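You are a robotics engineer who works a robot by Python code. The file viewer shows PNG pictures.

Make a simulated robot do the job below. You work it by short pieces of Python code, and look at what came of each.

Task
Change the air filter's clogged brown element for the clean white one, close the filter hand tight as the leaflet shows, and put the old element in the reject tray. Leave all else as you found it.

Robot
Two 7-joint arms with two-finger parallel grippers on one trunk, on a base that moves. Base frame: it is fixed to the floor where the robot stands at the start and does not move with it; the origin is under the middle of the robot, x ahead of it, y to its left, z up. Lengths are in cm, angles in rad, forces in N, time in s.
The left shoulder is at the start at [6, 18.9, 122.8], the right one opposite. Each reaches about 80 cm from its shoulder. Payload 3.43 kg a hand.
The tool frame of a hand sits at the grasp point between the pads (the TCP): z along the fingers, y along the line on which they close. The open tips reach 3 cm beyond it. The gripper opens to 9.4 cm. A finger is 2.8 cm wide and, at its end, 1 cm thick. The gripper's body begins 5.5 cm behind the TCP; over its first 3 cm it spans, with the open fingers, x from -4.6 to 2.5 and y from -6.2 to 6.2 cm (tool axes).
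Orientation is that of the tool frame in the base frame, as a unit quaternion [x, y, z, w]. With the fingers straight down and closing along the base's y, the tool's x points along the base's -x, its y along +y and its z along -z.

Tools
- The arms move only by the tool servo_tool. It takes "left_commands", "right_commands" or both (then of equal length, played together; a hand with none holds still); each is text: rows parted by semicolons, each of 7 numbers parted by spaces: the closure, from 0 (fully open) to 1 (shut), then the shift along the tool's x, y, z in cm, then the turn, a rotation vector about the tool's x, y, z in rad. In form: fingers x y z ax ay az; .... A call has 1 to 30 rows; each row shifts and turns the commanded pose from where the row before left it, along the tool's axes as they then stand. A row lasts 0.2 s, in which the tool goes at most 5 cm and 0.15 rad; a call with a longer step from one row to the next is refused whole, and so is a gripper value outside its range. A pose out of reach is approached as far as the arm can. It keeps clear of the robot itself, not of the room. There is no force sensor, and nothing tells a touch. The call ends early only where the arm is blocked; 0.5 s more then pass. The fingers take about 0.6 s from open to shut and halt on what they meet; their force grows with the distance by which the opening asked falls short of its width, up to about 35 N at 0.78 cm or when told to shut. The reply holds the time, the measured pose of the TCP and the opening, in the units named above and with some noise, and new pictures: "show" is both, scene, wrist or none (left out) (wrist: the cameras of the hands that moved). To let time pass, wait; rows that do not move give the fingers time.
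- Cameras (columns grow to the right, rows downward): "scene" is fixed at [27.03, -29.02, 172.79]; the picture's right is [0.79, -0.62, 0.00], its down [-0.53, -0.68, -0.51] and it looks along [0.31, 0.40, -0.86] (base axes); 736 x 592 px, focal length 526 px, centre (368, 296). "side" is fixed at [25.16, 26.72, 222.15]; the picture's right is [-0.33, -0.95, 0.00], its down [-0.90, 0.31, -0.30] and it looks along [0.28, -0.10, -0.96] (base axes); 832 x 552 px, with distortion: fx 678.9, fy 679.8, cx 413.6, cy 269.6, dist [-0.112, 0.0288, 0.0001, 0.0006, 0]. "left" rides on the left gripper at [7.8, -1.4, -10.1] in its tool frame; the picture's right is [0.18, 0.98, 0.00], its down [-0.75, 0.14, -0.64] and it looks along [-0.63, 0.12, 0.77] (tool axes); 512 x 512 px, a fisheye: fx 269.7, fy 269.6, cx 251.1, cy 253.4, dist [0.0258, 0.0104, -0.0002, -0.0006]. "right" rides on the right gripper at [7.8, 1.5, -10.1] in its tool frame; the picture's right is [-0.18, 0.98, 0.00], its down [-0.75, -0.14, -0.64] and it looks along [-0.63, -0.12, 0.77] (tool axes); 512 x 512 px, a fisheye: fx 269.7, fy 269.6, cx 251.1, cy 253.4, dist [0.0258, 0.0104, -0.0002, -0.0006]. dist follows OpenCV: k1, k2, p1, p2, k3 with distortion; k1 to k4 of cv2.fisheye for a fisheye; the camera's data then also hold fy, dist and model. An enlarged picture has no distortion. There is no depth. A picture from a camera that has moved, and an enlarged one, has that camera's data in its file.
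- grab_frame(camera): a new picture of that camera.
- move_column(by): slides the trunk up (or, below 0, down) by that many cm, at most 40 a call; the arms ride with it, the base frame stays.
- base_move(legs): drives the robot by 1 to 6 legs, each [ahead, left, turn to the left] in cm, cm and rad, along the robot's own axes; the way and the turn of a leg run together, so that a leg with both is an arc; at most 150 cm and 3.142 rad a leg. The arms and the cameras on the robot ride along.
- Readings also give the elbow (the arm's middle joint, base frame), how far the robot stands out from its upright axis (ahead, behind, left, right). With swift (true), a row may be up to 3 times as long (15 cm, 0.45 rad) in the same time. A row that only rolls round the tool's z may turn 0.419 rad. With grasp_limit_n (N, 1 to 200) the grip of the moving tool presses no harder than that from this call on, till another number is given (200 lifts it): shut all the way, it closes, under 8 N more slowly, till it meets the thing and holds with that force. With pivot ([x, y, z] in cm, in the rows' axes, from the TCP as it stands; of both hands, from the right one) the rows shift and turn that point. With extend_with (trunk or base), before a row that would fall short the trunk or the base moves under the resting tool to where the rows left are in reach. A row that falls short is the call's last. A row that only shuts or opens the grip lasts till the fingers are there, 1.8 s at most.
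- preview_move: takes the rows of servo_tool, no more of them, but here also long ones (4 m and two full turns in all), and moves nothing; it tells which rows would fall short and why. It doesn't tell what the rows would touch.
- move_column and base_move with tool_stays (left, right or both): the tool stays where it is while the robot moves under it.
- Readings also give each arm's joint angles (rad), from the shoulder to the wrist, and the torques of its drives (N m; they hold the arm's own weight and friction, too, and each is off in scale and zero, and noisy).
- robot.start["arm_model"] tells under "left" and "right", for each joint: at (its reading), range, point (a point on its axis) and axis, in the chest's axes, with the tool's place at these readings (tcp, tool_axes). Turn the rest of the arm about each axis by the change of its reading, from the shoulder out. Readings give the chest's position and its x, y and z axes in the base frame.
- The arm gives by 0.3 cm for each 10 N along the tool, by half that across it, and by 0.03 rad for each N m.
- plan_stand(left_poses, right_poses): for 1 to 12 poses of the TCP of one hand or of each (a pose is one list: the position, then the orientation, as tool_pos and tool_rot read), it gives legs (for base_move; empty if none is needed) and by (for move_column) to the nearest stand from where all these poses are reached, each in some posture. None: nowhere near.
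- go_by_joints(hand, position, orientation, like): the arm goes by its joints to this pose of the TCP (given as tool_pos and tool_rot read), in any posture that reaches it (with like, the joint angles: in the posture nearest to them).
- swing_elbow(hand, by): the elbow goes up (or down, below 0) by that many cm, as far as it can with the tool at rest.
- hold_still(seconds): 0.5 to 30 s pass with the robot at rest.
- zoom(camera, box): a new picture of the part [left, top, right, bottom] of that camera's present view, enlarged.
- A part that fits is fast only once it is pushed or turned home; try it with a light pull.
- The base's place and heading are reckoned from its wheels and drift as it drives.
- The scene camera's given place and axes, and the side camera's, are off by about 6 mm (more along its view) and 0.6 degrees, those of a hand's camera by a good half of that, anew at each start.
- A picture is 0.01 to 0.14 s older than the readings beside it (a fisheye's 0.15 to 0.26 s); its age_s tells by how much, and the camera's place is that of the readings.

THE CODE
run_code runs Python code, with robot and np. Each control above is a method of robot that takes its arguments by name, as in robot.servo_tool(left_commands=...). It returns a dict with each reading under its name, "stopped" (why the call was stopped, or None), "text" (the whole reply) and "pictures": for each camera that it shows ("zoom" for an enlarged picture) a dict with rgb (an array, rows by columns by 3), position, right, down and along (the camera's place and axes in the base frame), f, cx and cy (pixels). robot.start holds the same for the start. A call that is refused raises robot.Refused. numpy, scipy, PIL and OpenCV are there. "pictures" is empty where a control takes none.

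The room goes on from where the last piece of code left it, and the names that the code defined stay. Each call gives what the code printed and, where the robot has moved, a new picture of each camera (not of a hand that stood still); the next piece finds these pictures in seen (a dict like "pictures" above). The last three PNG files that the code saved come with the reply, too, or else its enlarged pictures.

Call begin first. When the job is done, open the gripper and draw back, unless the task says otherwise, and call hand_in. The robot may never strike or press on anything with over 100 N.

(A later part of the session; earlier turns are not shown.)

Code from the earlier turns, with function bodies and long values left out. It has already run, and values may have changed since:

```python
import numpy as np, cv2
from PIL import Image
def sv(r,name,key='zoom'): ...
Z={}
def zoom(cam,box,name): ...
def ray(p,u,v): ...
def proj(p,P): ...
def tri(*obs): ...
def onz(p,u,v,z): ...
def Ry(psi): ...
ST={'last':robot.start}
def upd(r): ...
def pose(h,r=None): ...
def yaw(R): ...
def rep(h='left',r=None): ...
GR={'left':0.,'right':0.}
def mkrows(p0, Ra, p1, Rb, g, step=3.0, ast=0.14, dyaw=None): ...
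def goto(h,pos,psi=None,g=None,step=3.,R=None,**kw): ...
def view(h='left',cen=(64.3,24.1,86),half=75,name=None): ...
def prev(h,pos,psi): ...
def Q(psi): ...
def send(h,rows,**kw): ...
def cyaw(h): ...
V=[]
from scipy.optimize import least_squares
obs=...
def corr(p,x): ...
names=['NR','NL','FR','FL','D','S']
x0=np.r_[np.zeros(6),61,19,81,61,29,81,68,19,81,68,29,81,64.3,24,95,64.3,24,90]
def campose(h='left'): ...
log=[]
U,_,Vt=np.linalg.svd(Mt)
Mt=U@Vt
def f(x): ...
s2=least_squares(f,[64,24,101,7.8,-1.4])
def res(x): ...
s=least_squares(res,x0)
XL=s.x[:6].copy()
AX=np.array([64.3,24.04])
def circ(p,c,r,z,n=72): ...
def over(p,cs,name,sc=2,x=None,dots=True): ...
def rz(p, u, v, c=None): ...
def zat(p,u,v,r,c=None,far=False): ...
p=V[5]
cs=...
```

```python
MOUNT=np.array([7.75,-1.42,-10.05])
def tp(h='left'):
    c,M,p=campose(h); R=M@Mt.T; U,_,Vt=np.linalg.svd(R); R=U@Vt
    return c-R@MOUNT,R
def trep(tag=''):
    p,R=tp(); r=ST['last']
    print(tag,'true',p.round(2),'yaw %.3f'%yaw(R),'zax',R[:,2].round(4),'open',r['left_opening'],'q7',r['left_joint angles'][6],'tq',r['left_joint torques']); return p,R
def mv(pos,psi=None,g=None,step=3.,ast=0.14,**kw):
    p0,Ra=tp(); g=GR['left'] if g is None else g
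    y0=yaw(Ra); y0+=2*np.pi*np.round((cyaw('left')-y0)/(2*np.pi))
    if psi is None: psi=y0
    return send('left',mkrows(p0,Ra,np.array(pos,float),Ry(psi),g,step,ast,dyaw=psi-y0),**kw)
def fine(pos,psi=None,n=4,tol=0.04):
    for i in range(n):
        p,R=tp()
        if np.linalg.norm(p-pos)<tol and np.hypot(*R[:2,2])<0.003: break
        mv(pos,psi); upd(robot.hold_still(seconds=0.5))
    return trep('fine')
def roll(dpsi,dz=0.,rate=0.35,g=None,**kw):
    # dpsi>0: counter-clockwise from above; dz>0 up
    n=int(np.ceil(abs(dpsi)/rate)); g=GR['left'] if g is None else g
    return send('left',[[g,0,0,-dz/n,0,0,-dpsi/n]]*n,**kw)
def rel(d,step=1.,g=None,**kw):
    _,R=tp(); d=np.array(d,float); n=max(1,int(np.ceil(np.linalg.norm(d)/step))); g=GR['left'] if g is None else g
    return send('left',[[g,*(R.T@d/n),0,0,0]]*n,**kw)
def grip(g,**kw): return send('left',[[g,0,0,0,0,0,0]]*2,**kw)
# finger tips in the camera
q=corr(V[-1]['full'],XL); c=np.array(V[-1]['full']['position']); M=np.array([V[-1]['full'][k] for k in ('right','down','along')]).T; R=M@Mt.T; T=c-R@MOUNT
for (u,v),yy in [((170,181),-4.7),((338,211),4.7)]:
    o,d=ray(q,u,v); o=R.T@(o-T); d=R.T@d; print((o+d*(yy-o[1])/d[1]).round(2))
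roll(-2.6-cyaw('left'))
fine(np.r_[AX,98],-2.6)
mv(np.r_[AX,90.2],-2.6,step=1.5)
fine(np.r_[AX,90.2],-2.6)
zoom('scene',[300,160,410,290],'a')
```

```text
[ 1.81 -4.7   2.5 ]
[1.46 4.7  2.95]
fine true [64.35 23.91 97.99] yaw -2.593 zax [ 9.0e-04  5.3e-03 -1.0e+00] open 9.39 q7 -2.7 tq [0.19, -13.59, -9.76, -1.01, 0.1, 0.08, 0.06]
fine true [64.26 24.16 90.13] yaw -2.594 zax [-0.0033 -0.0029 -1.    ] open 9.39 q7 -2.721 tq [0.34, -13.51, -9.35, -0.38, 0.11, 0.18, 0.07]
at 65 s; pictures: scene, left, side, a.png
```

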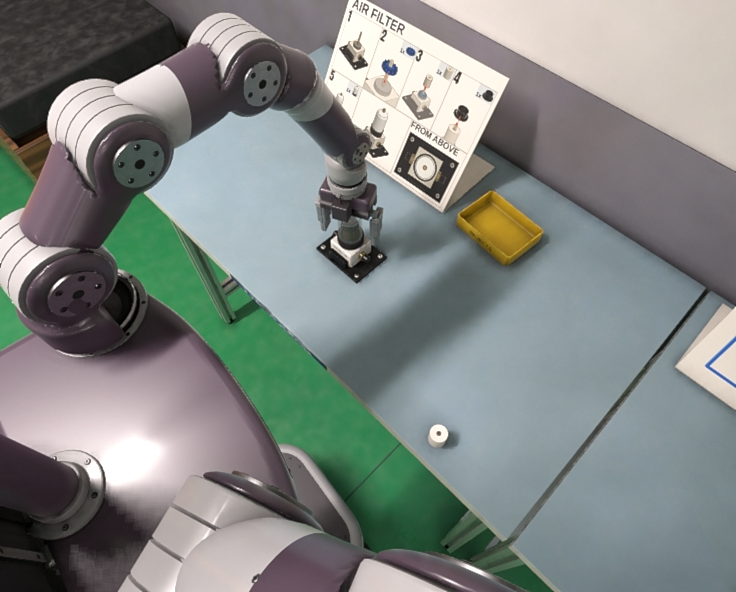

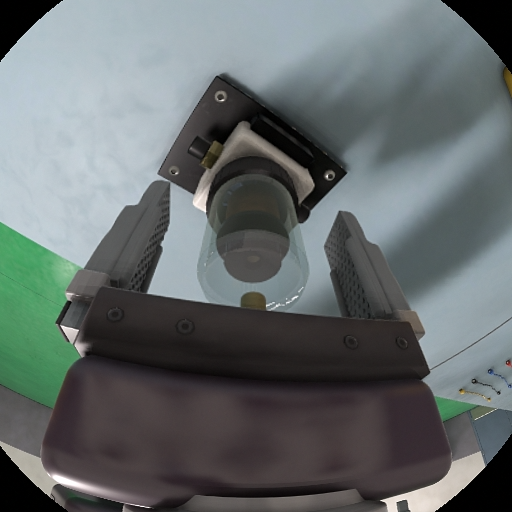

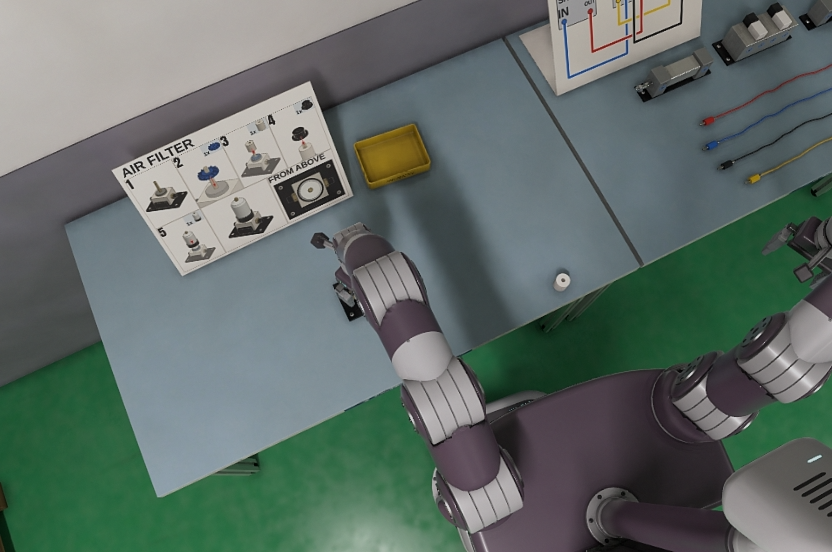

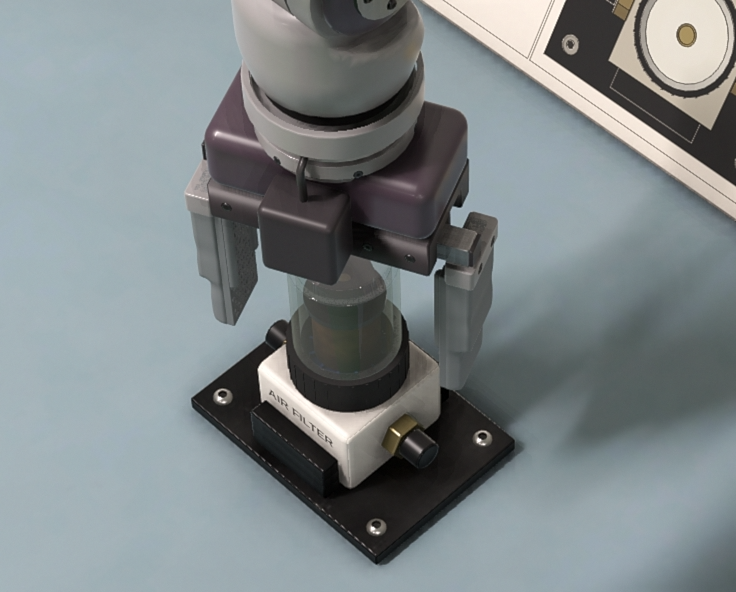

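```python
grip(1.0); trep('gripped')
zoom('left',[190,120,320,250],'a')
for k in range(6):
    roll(0.08,0,rate=0.08); trep(k)
zoom('left',[190,120,320,250],'b')
zoom('scene',[300,160,410,290],'c')
```

```text
gripped true [64.24 24.19 90.14] yaw -2.603 zax [ 0.001  -0.0065 -1.    ] open 4.75 q7 -2.74 tq [0.3, -13.87, -9.7, -1.14, 0.15, 0.11, 0.1]
0 true [64.32 24.04 90.33] yaw -2.535 zax [ 3.0e-04 -6.8e-03 -1.0e+00] open 4.75 q7 -2.672 tq [0.87, -13.46, -9.0, -0.27, 0.44, -0.1, 0.46]
1 true [64.31 24.01 90.18] yaw -2.448 zax [ 0.0014 -0.007  -1.    ] open 4.75 q7 -2.585 tq [0.16, -12.77, -8.44, -0.2, 0.43, -0.04, 0.44]
2 true [64.21 24.11 90.26] yaw -2.370 zax [ 0.0024 -0.0069 -1.    ] open 4.75 q7 -2.506 tq [-0.03, -13.16, -8.51, -0.33, 0.36, 0.01, 0.39]
3 true [64.27 24.13 90.26] yaw -2.287 zax [ 0.0014 -0.0061 -1.    ] open 4.75 q7 -2.423 tq [1.76, -12.71, -9.77, -1.5, 0.04, -0.1, 0.27]
4 true [64.36 24.   90.18] yaw -2.201 zax [ 0.0025 -0.0057 -1.    ] open 4.75 q7 -2.335 tq [0.49, -12.6, -8.78, -0.93, 0.25, 0.0, 0.25]
5 true [64.33 24.03 90.39] yaw -2.121 zax [ 0.0038 -0.0055 -1.    ] open 4.75 q7 -2.253 tq [-0.62, -12.73, -9.31, -1.44, 0.34, -0.25, 0.18]
at 69 s; pictures: scene, left, side, a.png, b.png, c.png
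```

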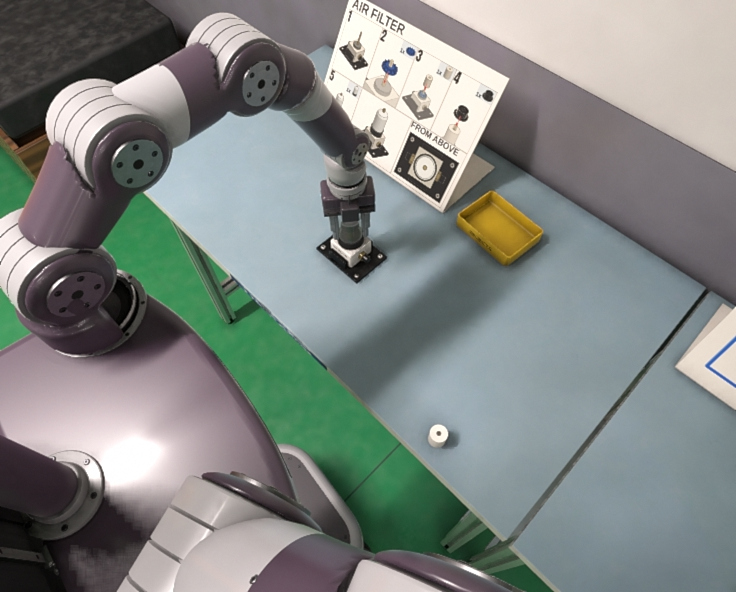

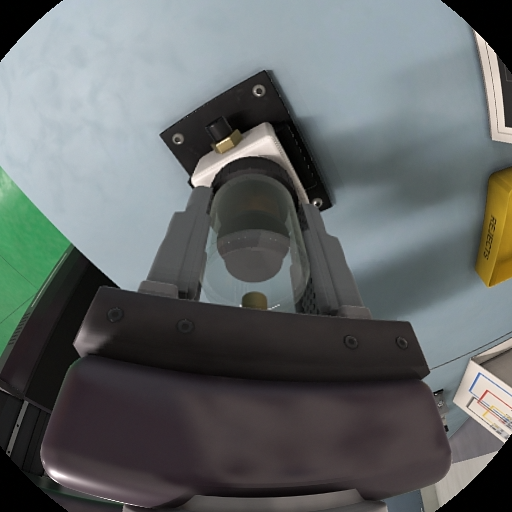

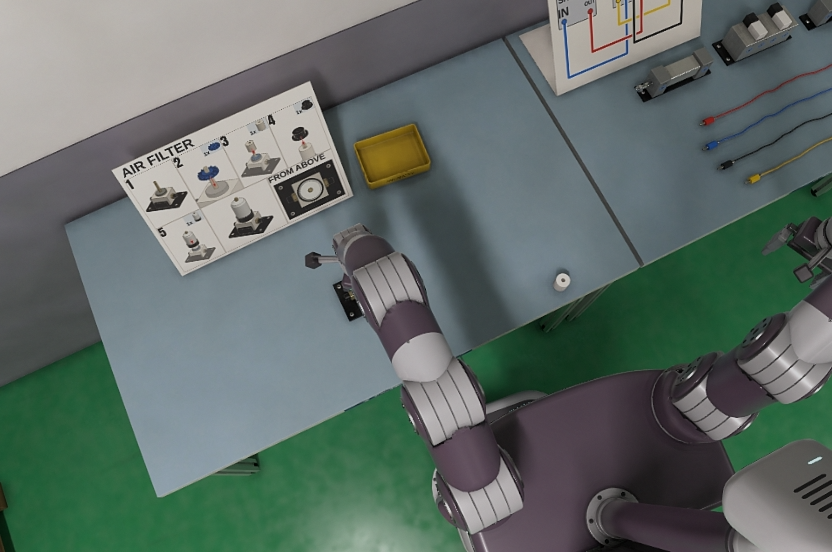

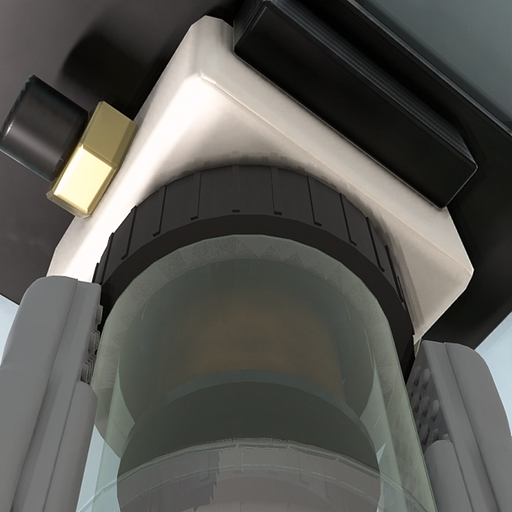

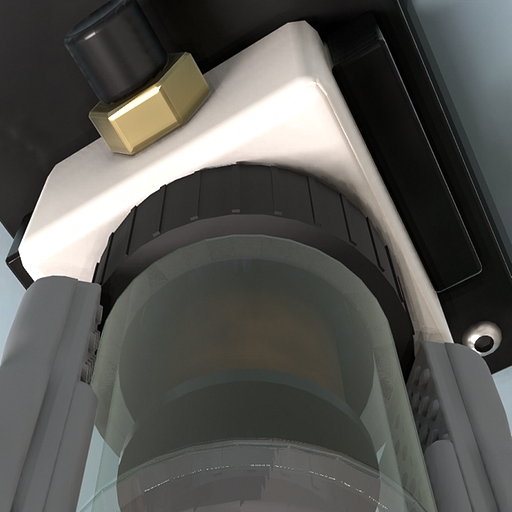

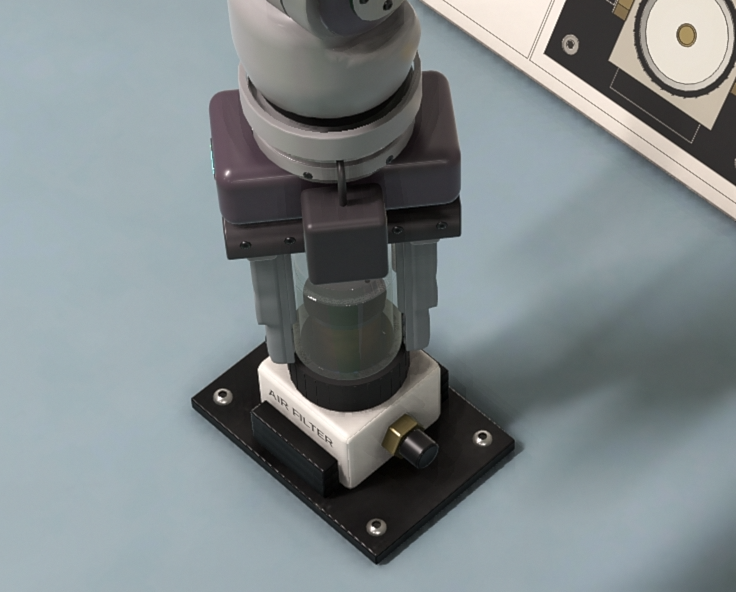

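```python
BOWL={'tight_yaw':-2.603,'z':90.18}
for k in range(7):
    roll(0.72,0.03,rate=0.24); trep(k)
zoom('left',[190,120,320,250],'b')
zoom('scene',[300,160,410,290],'c')
```

```text
0 true [64.32 23.94 90.34] yaw -1.405 zax [ 0.0059 -0.0011 -1.    ] open 4.75 q7 -1.529 tq [0.11, -12.78, -8.79, -0.62, 0.31, 0.12, 0.14]
1 true [64.28 23.97 90.24] yaw -0.680 zax [ 6.2e-03  5.0e-04 -1.0e+00] open 4.75 q7 -0.798 tq [0.45, -12.95, -8.66, -0.68, 0.23, -0.05, 0.16]
2 true [64.33 24.   90.29] yaw 0.037 zax [ 0.0035  0.0053 -1.    ] open 4.75 q7 -0.075 tq [0.64, -12.75, -9.07, -0.78, 0.44, 0.01, 0.14]
3 true [64.39 24.14 90.34] yaw 0.764 zax [ 4.0e-04  6.2e-03 -1.0e+00] open 4.75 q7 0.654 tq [0.68, -13.28, -9.07, -0.83, 0.07, -0.01, 0.11]
4 true [64.41 24.01 90.34] yaw 1.479 zax [-0.0024  0.0014 -1.    ] open 4.75 q7 1.367 tq [-0.4, -14.83, -10.27, -2.05, 0.49, -0.41, 0.23]
5 true [64.35 24.1  90.42] yaw 2.200 zax [-0.0053 -0.0012 -1.    ] open 4.75 q7 2.079 tq [-0.74, -14.79, -10.35, -1.5, 0.39, -0.41, 0.15]
6 true [64.38 24.21 90.3 ] yaw 2.920 zax [-0.0041 -0.002  -1.    ] open 4.75 q7 2.793 tq [-0.56, -14.83, -10.04, -2.04, 0.32, -0.5, 0.15]
at 76 s; pictures: scene, left, side, b.png, c.png
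```

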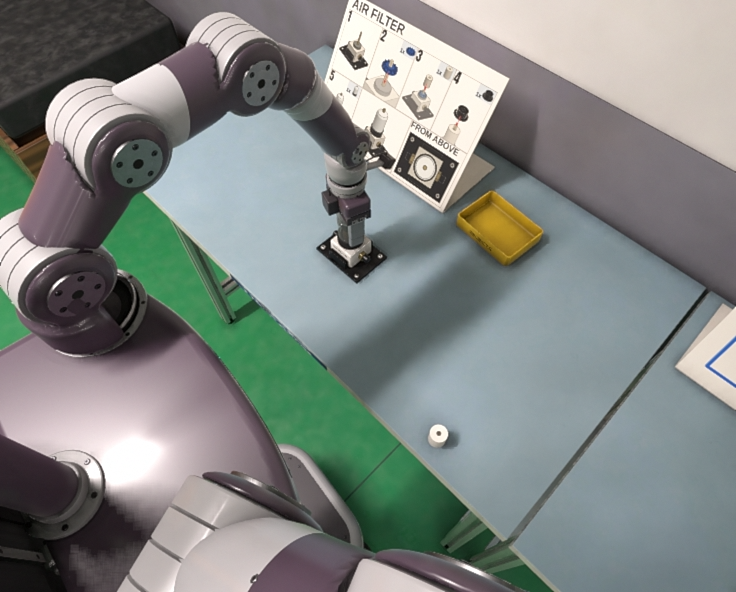

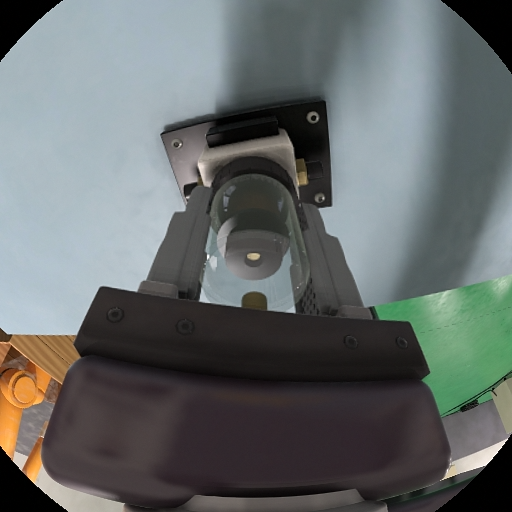

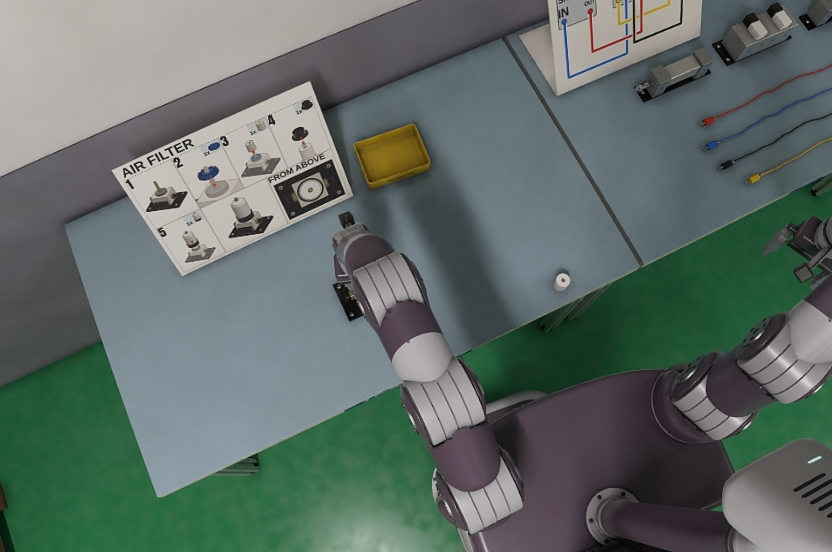

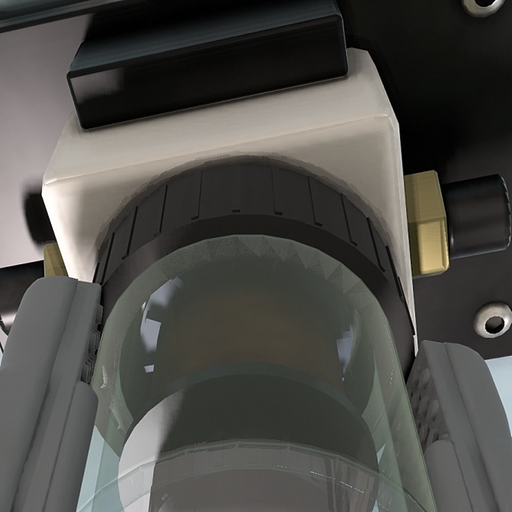

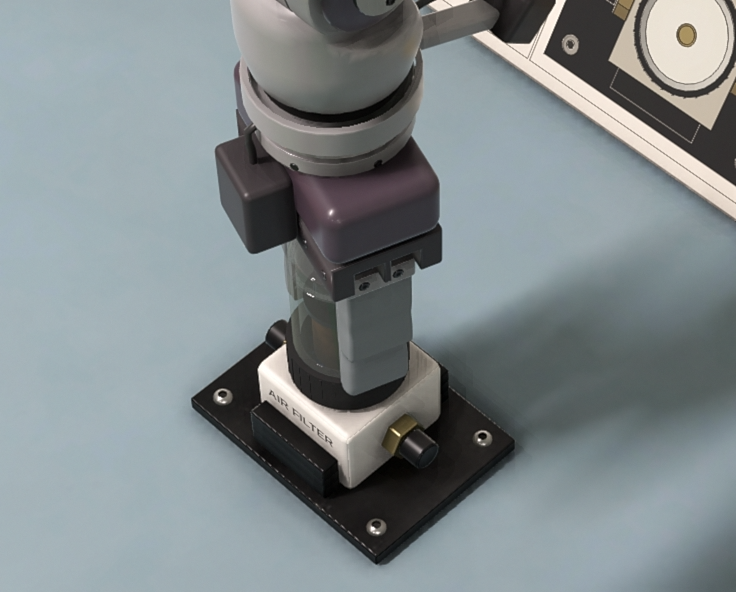

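```python
rel([0,0,0.3]); upd(robot.hold_still(seconds=0.5)); trep('pull')
upd(robot.hold_still(seconds=0.5)); trep('pull')
zoom('left',[190,120,320,250],'b')
```

```text
pull true [64.38 24.21 90.31] yaw 2.920 zax [-0.0042 -0.0019 -1.    ] open 4.75 q7 2.794 tq [-0.62, -17.64, -12.58, -2.59, 0.26, -0.26, 0.08]
pull true [64.38 24.21 90.31] yaw 2.920 zax [-0.0041 -0.0018 -1.    ] open 4.75 q7 2.794 tq [-0.56, -17.94, -12.89, -2.48, 0.33, -0.19, 0.03]
at 77 s; pictures: scene, side, b.png
```

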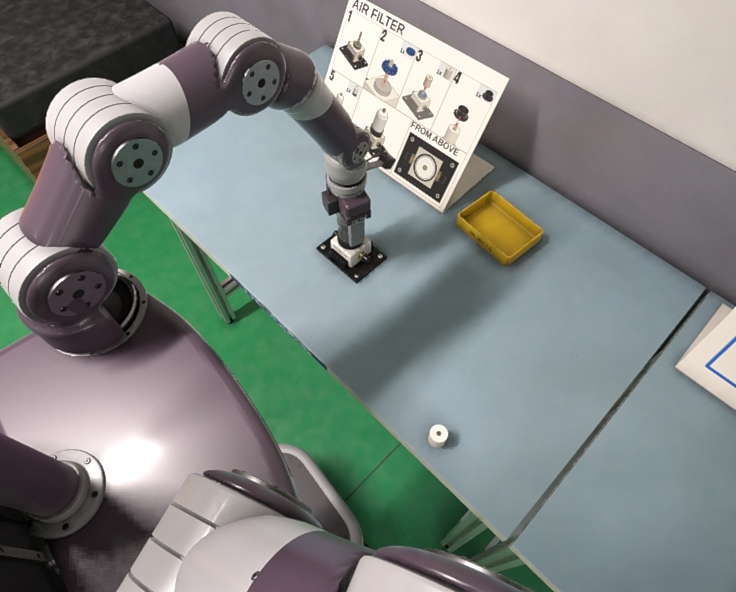

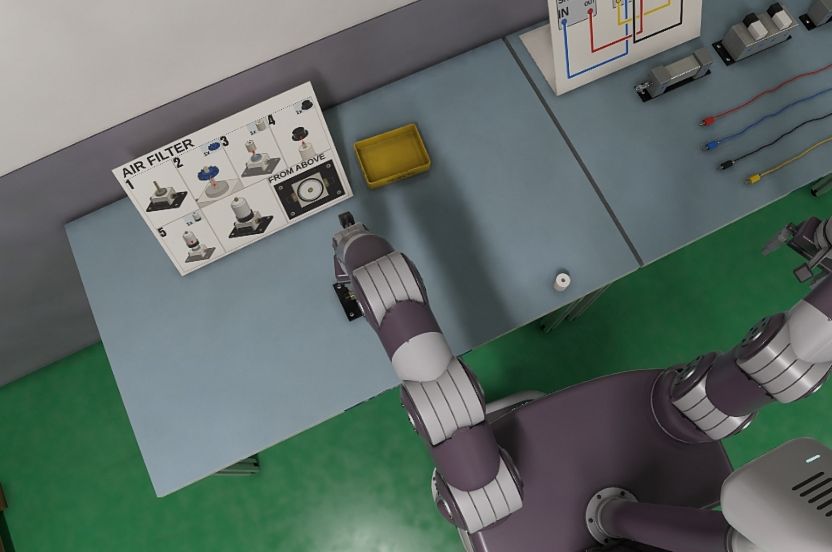

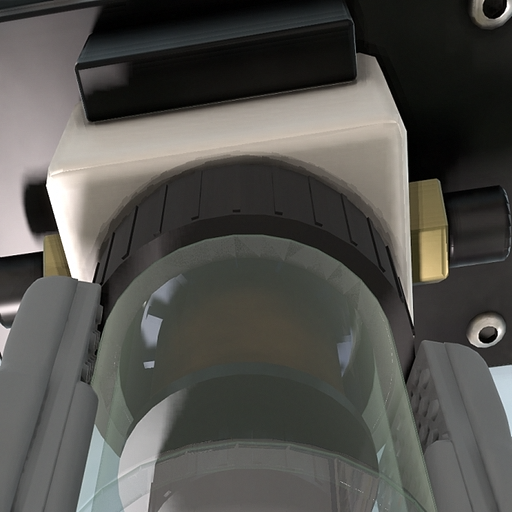

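```python
def settle(t=0.5): return upd(robot.hold_still(seconds=t))
rel([0,0,-0.3]); grip(0.25); trep('open')
roll(-5.52,0,rate=0.41); settle(); trep('back')
grip(1.0); settle(); trep('gripped')
rel([0,0,0.15])
for k in range(8):
    roll(0.69,0.025,rate=0.23); p,R=trep(k)
settle(); trep()
zoom('left',[190,120,320,250],'b')
zoom('scene',[300,160,410,290],'c')
```

```text
open true [64.39 24.05 90.47] yaw 2.921 zax [ 0.0025 -0.0059 -1.    ] open 7.02 q7 2.793 tq [0.04, -13.97, -9.11, -0.39, 0.23, 0.17, 0.04]
back true [64.23 24.02 90.42] yaw -2.599 zax [ 5.0e-04 -2.9e-03 -1.0e+00] open 7.02 q7 -2.726 tq [0.22, -13.8, -9.06, -0.88, 0.11, 0.1, 0.1]
gripped true [64.25 24.06 90.4 ] yaw -2.600 zax [-0.0024 -0.0014 -1.    ] open 4.71 q7 -2.721 tq [-0.8, -14.54, -10.48, -1.52, 0.38, -0.2, 0.06]
0 true [64.36 24.11 90.55] yaw -1.908 zax [-0.0013 -0.002  -1.    ] open 4.71 q7 -2.03 tq [-0.74, -17.58, -12.96, -2.68, 0.29, -0.13, 0.03]
1 true [64.23 23.94 90.53] yaw -1.220 zax [ 0.    -0.002 -1.   ] open 4.71 q7 -1.34 tq [-0.47, -17.91, -12.79, -3.18, 0.3, -0.39, 0.17]
2 true [64.38 23.98 90.49] yaw -0.527 zax [ 2.2e-03  3.0e-04 -1.0e+00] open 4.71 q7 -0.646 tq [-0.55, -17.83, -13.16, -2.84, 0.35, -0.48, 0.14]
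3 true [64.38 23.94 90.41] yaw 0.168 zax [ 1.2e-03 -5.0e-04 -1.0e+00] open 4.71 q7 0.049 tq [-0.16, -17.23, -12.01, -3.07, 0.5, -0.51, 0.02]
4 true [64.36 23.94 90.44] yaw 0.855 zax [ 7.e-04  1.e-03 -1.e+00] open 4.71 q7 0.738 tq [0.13, -17.77, -12.56, -2.7, 0.47, -0.57, 0.13]
5 true [64.26 23.99 90.44] yaw 1.542 zax [-5.0e-04  1.7e-03 -1.0e+00] open 4.71 q7 1.428 tq [-1.0, -17.17, -11.8, -1.78, 0.59, -0.23, 0.13]
6 true [64.32 24.11 90.49] yaw 2.231 zax [-0.0014  0.0013 -1.    ] open 4.71 q7 2.114 tq [-0.58, -17.57, -12.18, -2.52, 0.35, -0.56, 0.09]
7 true [64.22 24.07 90.48] yaw 2.922 zax [ 5.0e-04 -1.4e-03 -1.0e+00] open 4.71 q7 2.801 tq [0.09, -18.08, -13.05, -2.79, 0.29, -0.41, 0.02]
 true [64.22 24.07 90.48] yaw 2.922 zax [ 5.0e-04 -1.6e-03 -1.0e+00] open 4.71 q7 2.8 tq [0.31, -18.55, -13.01, -3.3, 0.27, -0.52, 0.0]
at 92 s; pictures: scene, side, b.png, c.png
```

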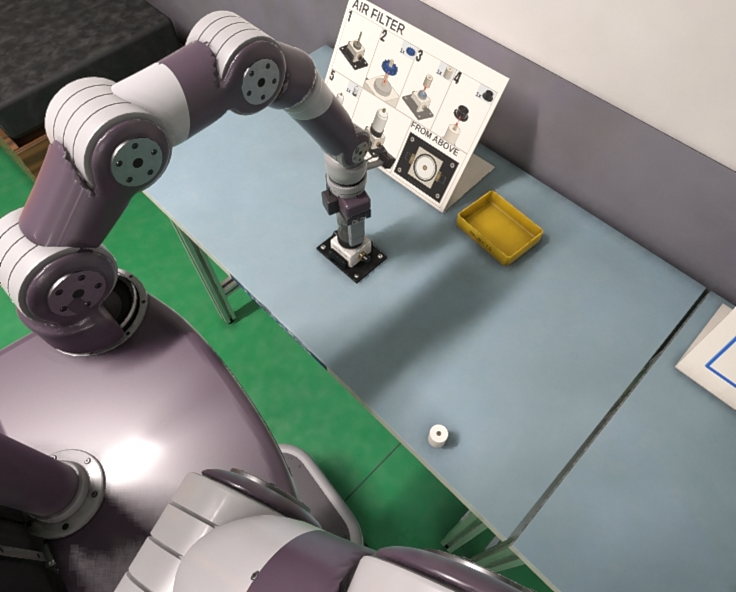

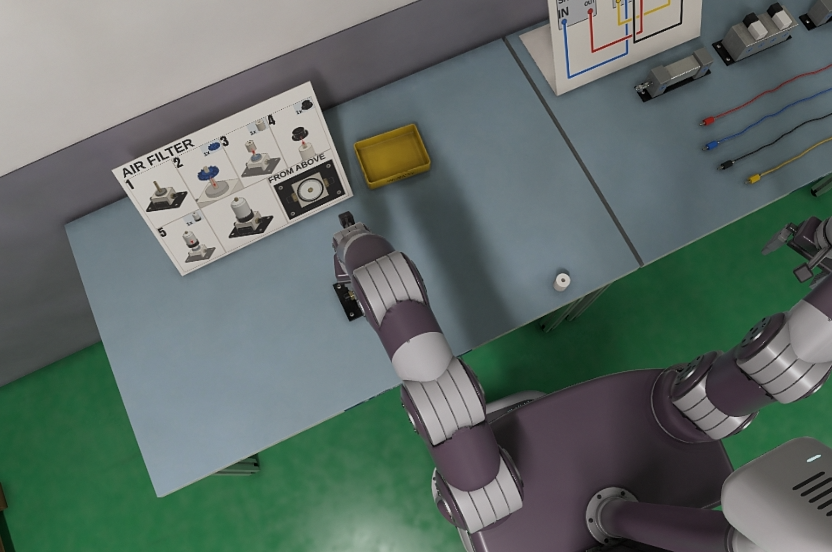

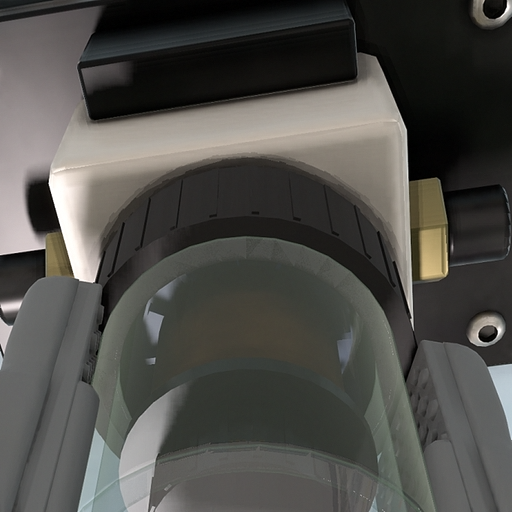

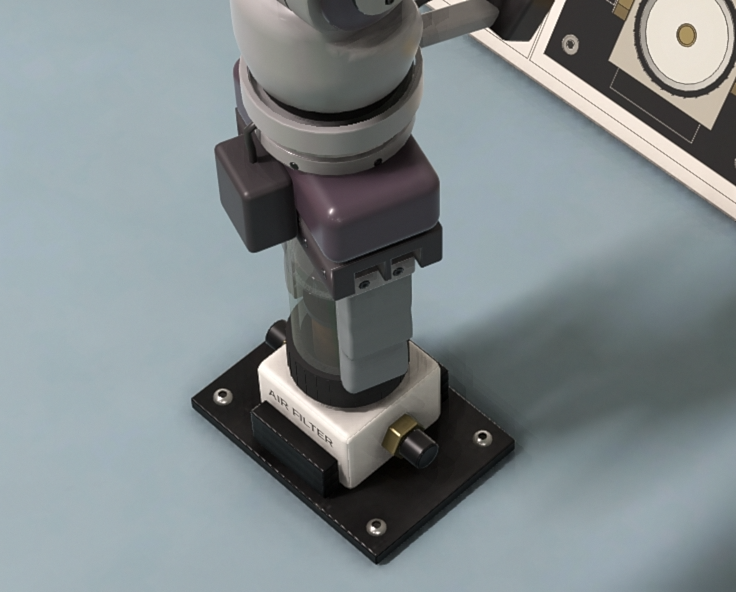

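```python
rel([0,0,-0.33]); grip(0.25); trep('open')
roll(-5.52,0,rate=0.41); settle(); trep('back')
grip(1.0); settle(); p0,_=trep('gripped')
rel([0,0,0.2]); tot=11.04
for k in range(11):
    roll(0.5,0.014,rate=0.25); tot+=0.5; p,R=trep('%.2f'%tot)
settle(); trep()
zoom('left',[190,120,320,250],'b')
zoom('scene',[300,160,410,290],'c')
```

```text
open true [64.47 23.83 90.44] yaw 2.921 zax [ 0.0052 -0.0049 -1.    ] open 7.0 q7 2.789 tq [0.6, -13.34, -9.23, -0.81, 0.31, 0.1, 0.08]
back true [64.24 24.1  90.34] yaw -2.596 zax [ 0.0012  0.0012 -1.    ] open 7.0 q7 -2.716 tq [0.81, -13.6, -9.11, -0.65, 0.12, 0.15, 0.21]
gripped true [64.33 24.03 90.53] yaw -2.599 zax [ 0.0023  0.0024 -1.    ] open 4.78 q7 -2.717 tq [0.26, -12.83, -8.95, 0.12, 0.08, 0.06, 0.18]
11.54 true [64.33 24.06 90.46] yaw -2.098 zax [ 1.0e-04  1.6e-03 -1.0e+00] open 4.78 q7 -2.215 tq [0.47, -16.52, -12.11, -1.76, 0.1, 0.09, 0.05]
12.04 true [64.3  24.09 90.55] yaw -1.598 zax [ 5.0e-04  3.2e-03 -1.0e+00] open 4.73 q7 -1.712 tq [0.35, -16.93, -12.66, -3.01, 0.33, -0.47, 0.14]
12.54 true [64.3  24.11 90.49] yaw -1.097 zax [-9.0e-04  1.4e-03 -1.0e+00] open 4.73 q7 -1.211 tq [0.01, -16.96, -12.62, -2.82, 0.27, -0.58, 0.21]
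13.04 true [64.28 23.93 90.33] yaw -0.597 zax [-1.6e-03  7.0e-04 -1.0e+00] open 4.73 q7 -0.71 tq [-0.98, -17.51, -13.25, -3.34, 0.51, -0.94, 0.14]
13.54 true [64.28 23.87 90.65] yaw -0.100 zax [-1.5e-03  5.0e-04 -1.0e+00] open 4.73 q7 -0.218 tq [-0.04, -17.18, -12.47, -3.02, 0.38, -0.47, 0.15]
14.04 true [64.17 23.96 90.66] yaw 0.400 zax [-2.1e-03 -6.0e-04 -1.0e+00] open 4.73 q7 0.281 tq [-0.57, -17.6, -12.12, -2.62, 0.37, -0.48, 0.16]
14.54 true [64.22 23.91 90.65] yaw 0.902 zax [-5.e-04 -4.e-04 -1.e+00] open 4.73 q7 0.778 tq [-0.17, -17.72, -12.48, -2.68, 0.43, -0.44, 0.2]
15.04 true [64.27 23.91 90.52] yaw 1.398 zax [ 0.001  -0.0029 -1.    ] open 4.73 q7 1.274 tq [0.78, -17.18, -12.48, -2.49, 0.16, -0.21, 0.19]
15.54 true [64.3  23.91 90.58] yaw 1.901 zax [ 0.0018 -0.0036 -1.    ] open 4.73 q7 1.775 tq [0.6, -17.15, -12.36, -2.47, 0.15, -0.07, 0.18]
16.04 true [64.38 24.01 90.65] yaw 2.401 zax [ 6.0e-04 -1.3e-03 -1.0e+00] open 4.73 q7 2.279 tq [0.48, -16.69, -11.92, -2.43, 0.12, -0.07, 0.14]
16.54 true [64.41 24.1  90.56] yaw 2.899 zax [ 2.7e-03  9.0e-04 -1.0e+00] open 4.73 q7 2.779 tq [0.99, -17.34, -12.3, -1.87, 0.1, -0.11, 0.05]
 true [64.41 24.09 90.56] yaw 2.898 zax [ 2.7e-03  9.0e-04 -1.0e+00] open 4.73 q7 2.777 tq [0.35, -17.09, -11.69, -2.41, 0.03, -0.12, 0.05]
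at 109 s; pictures: scene, side, b.png, c.png
```

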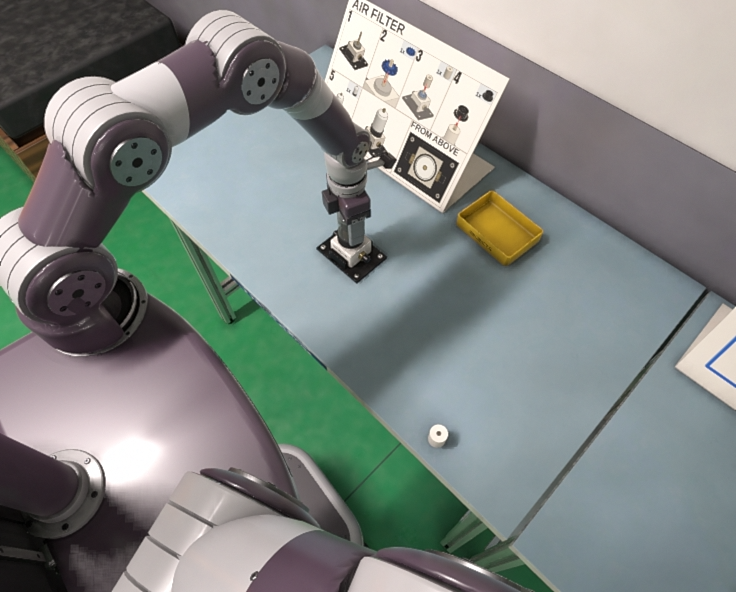

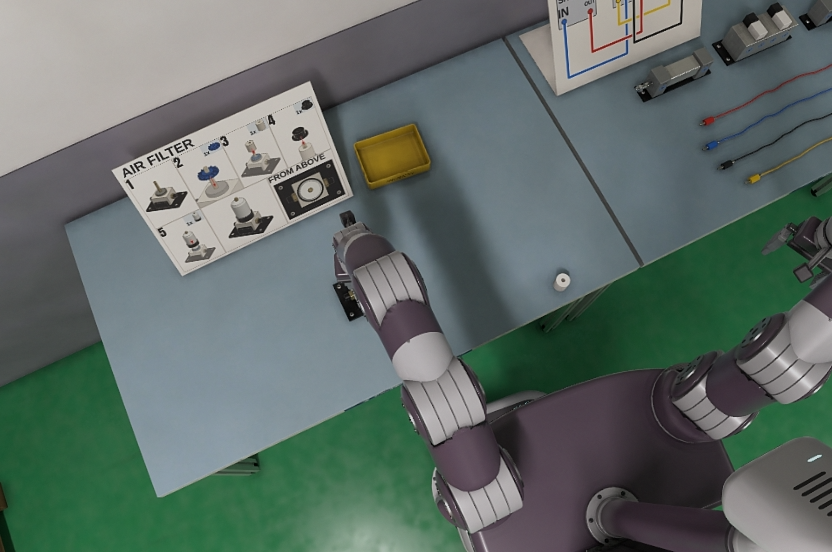

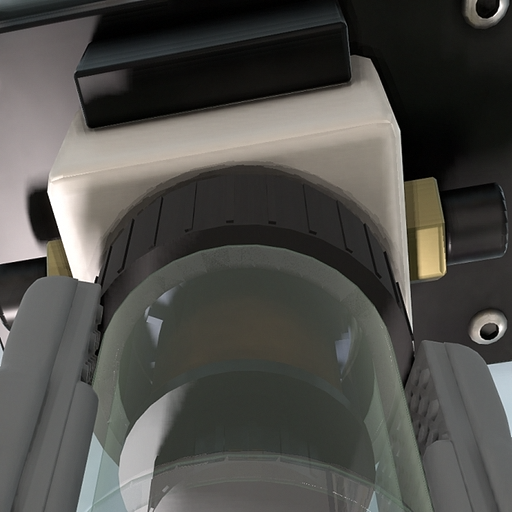

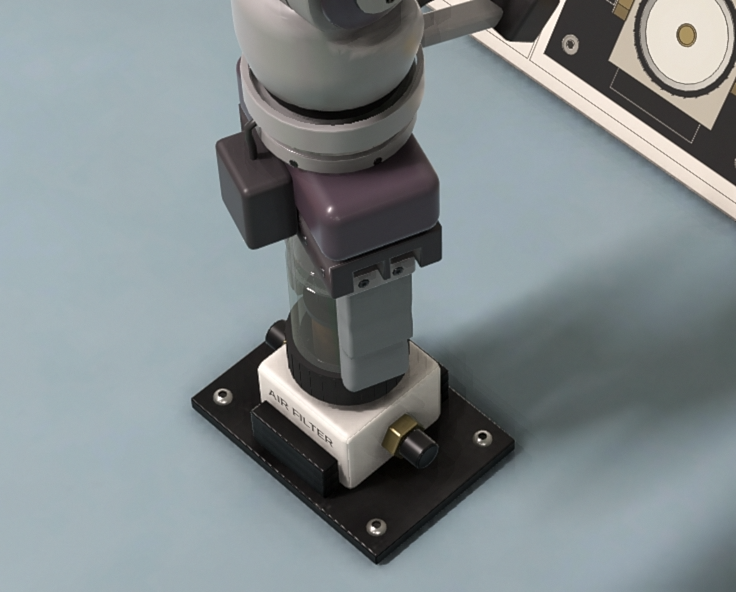

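```python
def tq2(): return ST['last']['left_joint torques'][1]
rel([0,0,-0.22]); grip(0.25); trep('open')
roll(-5.5,0,rate=0.41); settle(); trep('back')
grip(1.0); settle(); p0,_=trep('gripped')
rel([0,0,0.25]); nfree=0
for k in range(11):
    roll(0.5,0.014,rate=0.25); tot+=0.5; p,R=trep('%.2f'%tot)
    nfree=nfree+1 if tq2()>-15.2 else 0
    if nfree>=2: break
settle(); trep()
zoom('left',[190,120,320,250],'b')
zoom('scene',[300,160,410,290],'c')
```

```text
open true [64.51 24.05 90.55] yaw 2.895 zax [ 0.0023  0.0012 -1.    ] open 7.02 q7 2.779 tq [0.01, -13.86, -9.14, -0.67, 0.14, 0.18, 0.17]
back true [64.4  24.07 90.61] yaw -2.601 zax [-0.0019 -0.0019 -1.    ] open 7.02 q7 -2.721 tq [0.09, -13.62, -8.91, -0.5, 0.14, 0.11, 0.09]
gripped true [64.39 24.19 90.79] yaw -2.600 zax [ 0.0011 -0.0038 -1.    ] open 4.74 q7 -2.73 tq [0.16, -12.97, -8.91, -0.64, 0.18, 0.03, 0.09]
17.04 true [64.32 24.11 90.76] yaw -2.103 zax [ 4.7e-03 -4.0e-04 -1.0e+00] open 4.74 q7 -2.229 tq [-0.82, -16.59, -12.49, -2.54, 0.31, 0.08, 0.13]
17.54 true [64.28 24.08 90.75] yaw -1.605 zax [ 0.0028  0.0018 -1.    ] open 4.74 q7 -1.724 tq [-0.14, -16.53, -12.41, -2.81, 0.53, -0.32, 0.18]
18.04 true [64.23 24.18 90.82] yaw -1.099 zax [ 0.0026  0.0026 -1.    ] open 4.74 q7 -1.215 tq [-1.15, -17.22, -11.94, -2.55, 0.54, -0.21, 0.19]
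18.54 true [64.2  24.08 90.8 ] yaw -0.601 zax [ 0.0011  0.0027 -1.    ] open 4.74 q7 -0.712 tq [-1.89, -16.55, -12.25, -2.84, 0.84, -0.29, 0.21]
19.04 true [64.44 23.91 90.97] yaw -0.102 zax [ 4.4e-03 -4.0e-04 -1.0e+00] open 4.74 q7 -0.218 tq [-0.21, -14.92, -10.01, -0.62, 0.28, -0.28, 0.15]
19.54 true [64.39 23.94 91.17] yaw 0.401 zax [ 7.e-04 -9.e-04 -1.e+00] open 4.74 q7 0.279 tq [0.11, -13.58, -9.57, -0.5, 0.22, 0.1, 0.05]
 true [64.38 23.95 91.17] yaw 0.398 zax [ 7.e-04 -8.e-04 -1.e+00] open 4.75 q7 0.278 tq [0.29, -14.2, -9.67, -0.82, 0.19, 0.23, 0.0]
at 121 s; pictures: scene, left, side, b.png, c.png
```

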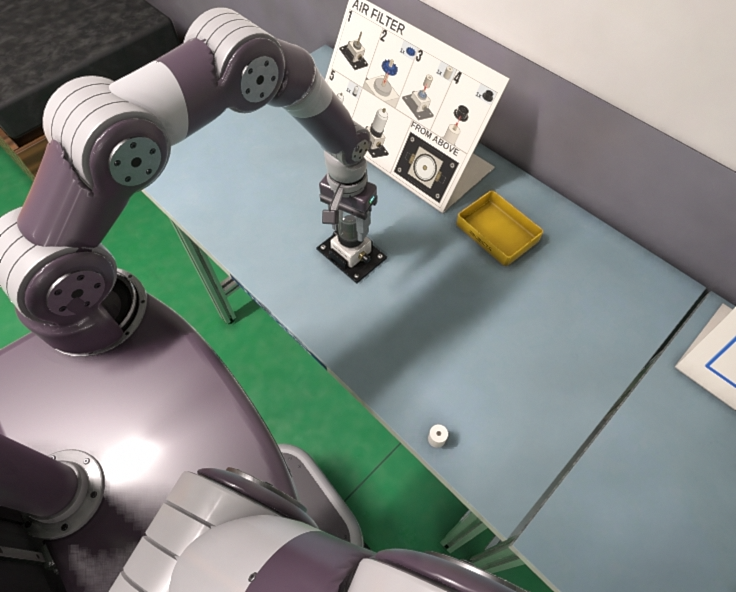

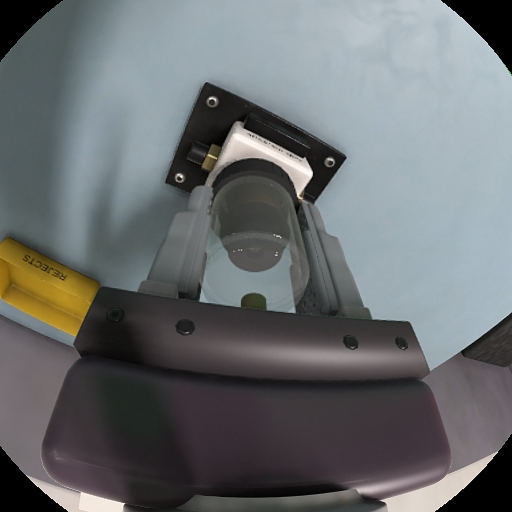

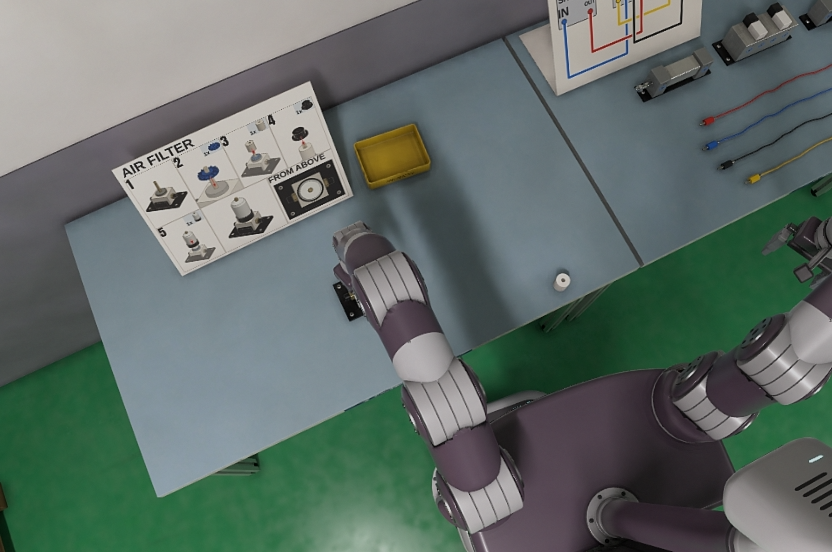

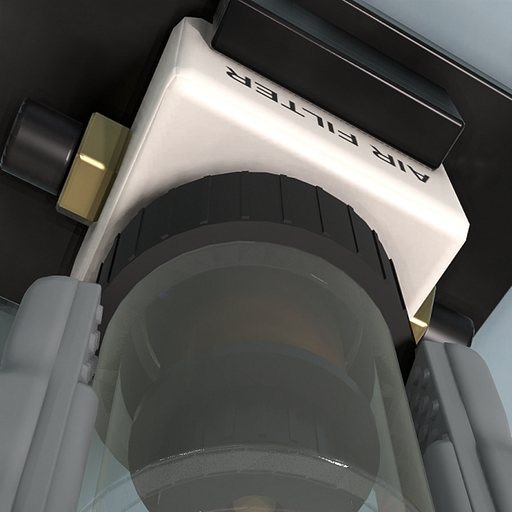

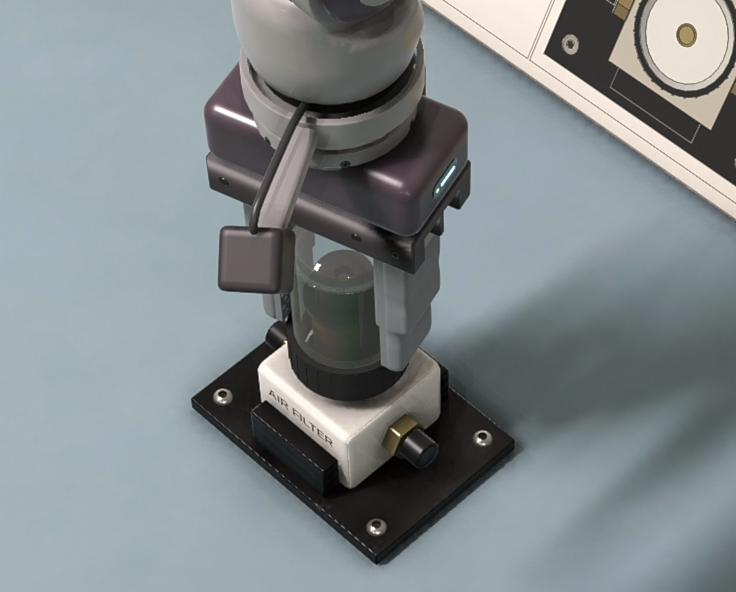

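```python
BOWL.update(free_yaw=-0.29,free_z=90.8)
BOWL['ref']=Z['b']
rel([0,0,0.6],step=0.3); trep()
rel([0,0,1.5],step=0.5); trep()
if tq2()>-16:
    rel([0,0,7.5],step=1.0); settle(); trep()
zoom('left',[180,60,330,210],'b')
zoom('scene',[300,160,410,290],'c')
```

```text
true [64.45 23.94 91.67] yaw 0.396 zax [ 0.0016  0.0011 -1.    ] open 4.72 q7 0.276 tq [-0.04, -13.47, -9.59, -0.88, 0.18, 0.23, 0.09]
 true [64.29 23.94 93.08] yaw 0.397 zax [-3.e-04 -4.e-04 -1.e+00] open 4.72 q7 0.276 tq [0.42, -14.08, -9.77, -1.07, 0.06, 0.25, 0.07]
 true [ 64.34  23.96 100.68] yaw 0.398 zax [ 1.3e-03  3.0e-04 -1.0e+00] open 4.72 q7 0.276 tq [0.14, -13.32, -9.77, -1.36, 0.18, 0.14, 0.15]
at 125 s; pictures: scene, left, side, b.png, c.png
```

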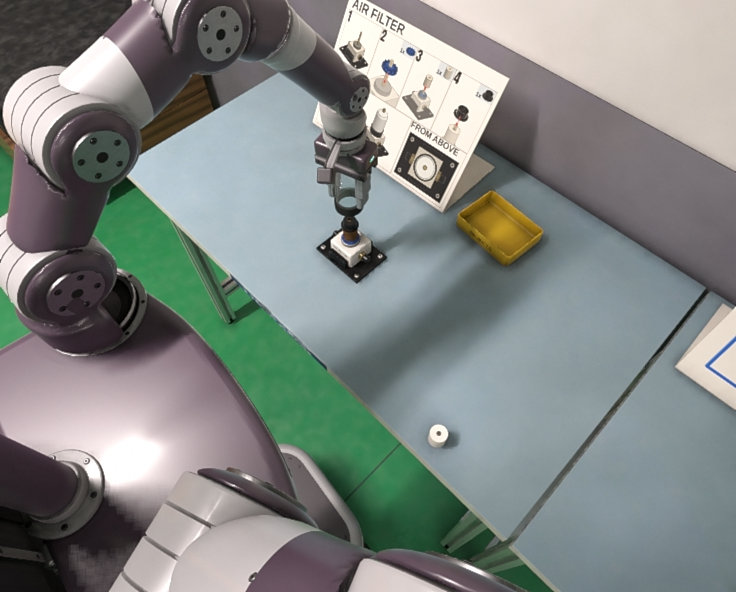

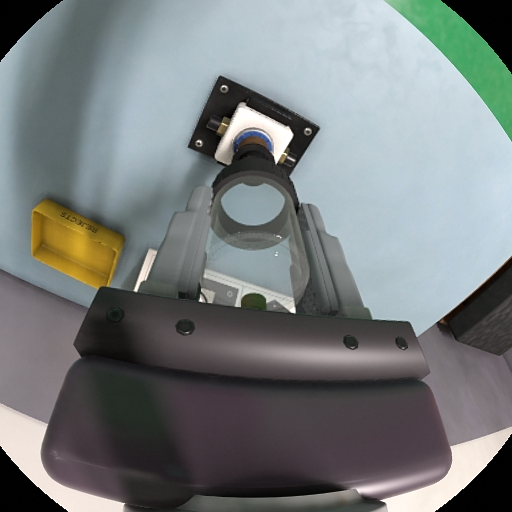

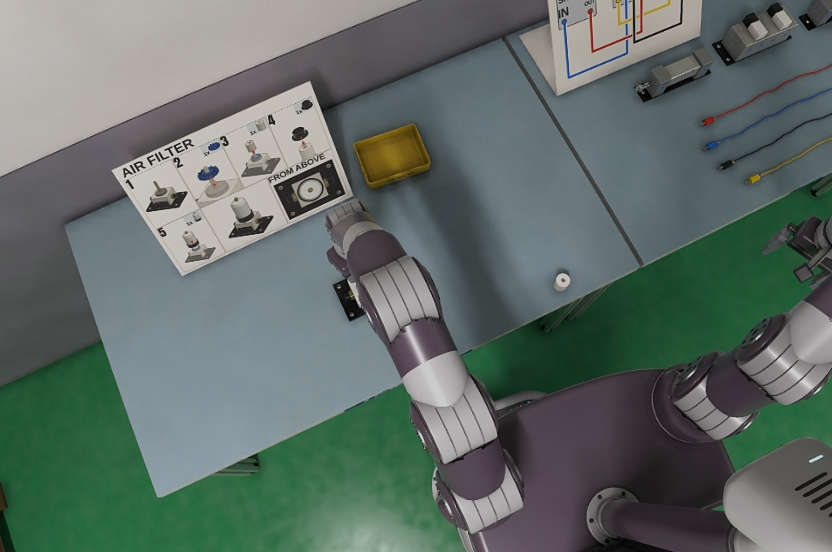

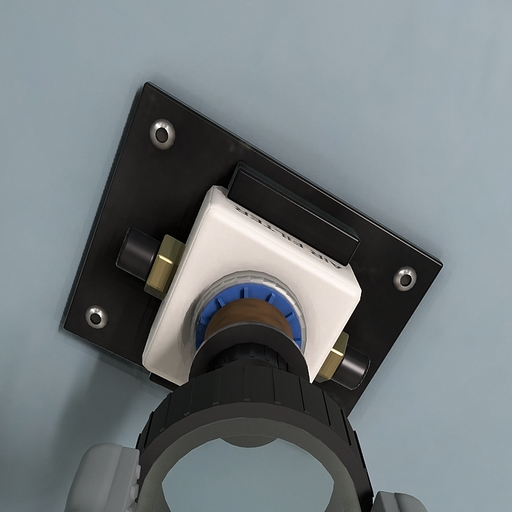

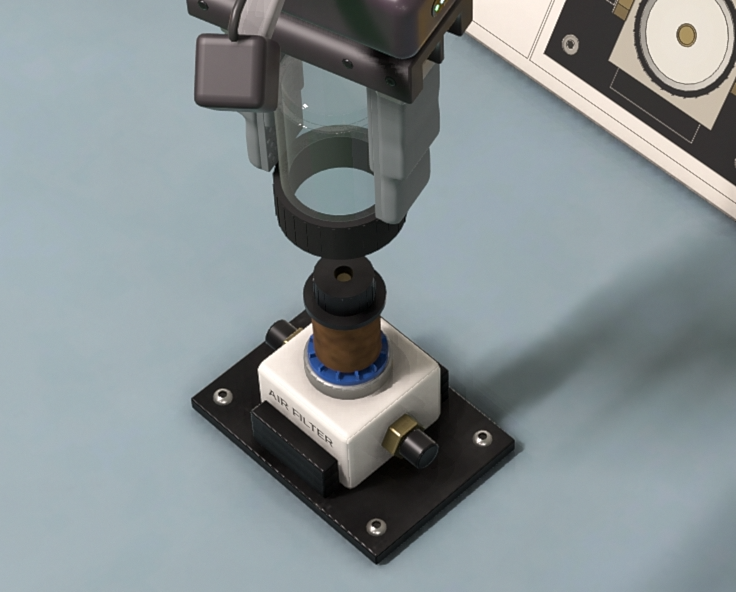

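```python
def tqm(n=2):
    t=[]
    for i in range(n): settle(); t.append(ST['last']['left_joint torques'])
    return np.mean(t,axis=0)
def touch(maxd,step=0.15,thr=1.8,verbose=True):
    t0=tqm(2); d=0
    while d<maxd-1e-6:
        rel([0,0,-step]); d+=step; t=np.array(ST['last']['left_joint torques'])
        dt=(t-t0); f=0.5*(dt[1]+dt[2]*1.2)
        p,_=tp()
        if verbose: print('  d %.2f'%d,p.round(2),'f %.2f'%f)
        if f>thr:
            t=tqm(1); dt=t-t0; f=0.5*(dt[1]+dt[2]*1.2)
            if f>thr*0.85: return True,d
    return False,d
mv([60,44,100.5],0.398); mv([60,44,86.3],0.398,step=2); settle(); trep()
print(touch(2.0)); settle(); p,R=trep()
zoom('left',[190,120,320,250],'b')
```

```text
true [60.   43.78 86.28] yaw 0.397 zax [ 1.6e-03 -9.0e-04 -1.0e+00] open 4.72 q7 -0.168 tq [0.5, -15.06, -9.48, -0.48, 0.2, 0.17, 0.11]
  d 0.15 [60.05 43.71 86.12] f -0.38
  d 0.30 [60.15 43.87 85.97] f -0.12
  d 0.45 [60.16 44.06 85.86] f 0.09
  d 0.60 [60.15 43.97 85.68] f -0.26
  d 0.75 [60.2  43.89 85.46] f -0.39
  d 0.90 [60.28 43.92 85.35] f -0.09
  d 1.05 [60.08 43.86 85.13] f -0.17
  d 1.20 [60.05 43.86 85.07] f 1.17
  d 1.35 [60.19 43.84 85.18] f 2.39
(True, 1.3499999999999999)
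 true [60.19 43.84 85.18] yaw 0.397 zax [-0.0011 -0.002  -1.    ] open 4.72 q7 -0.166 tq [0.35, -12.38, -7.5, 0.6, 0.07, 0.11, 0.11]
at 136 s; pictures: scene, left, side, b.png
```

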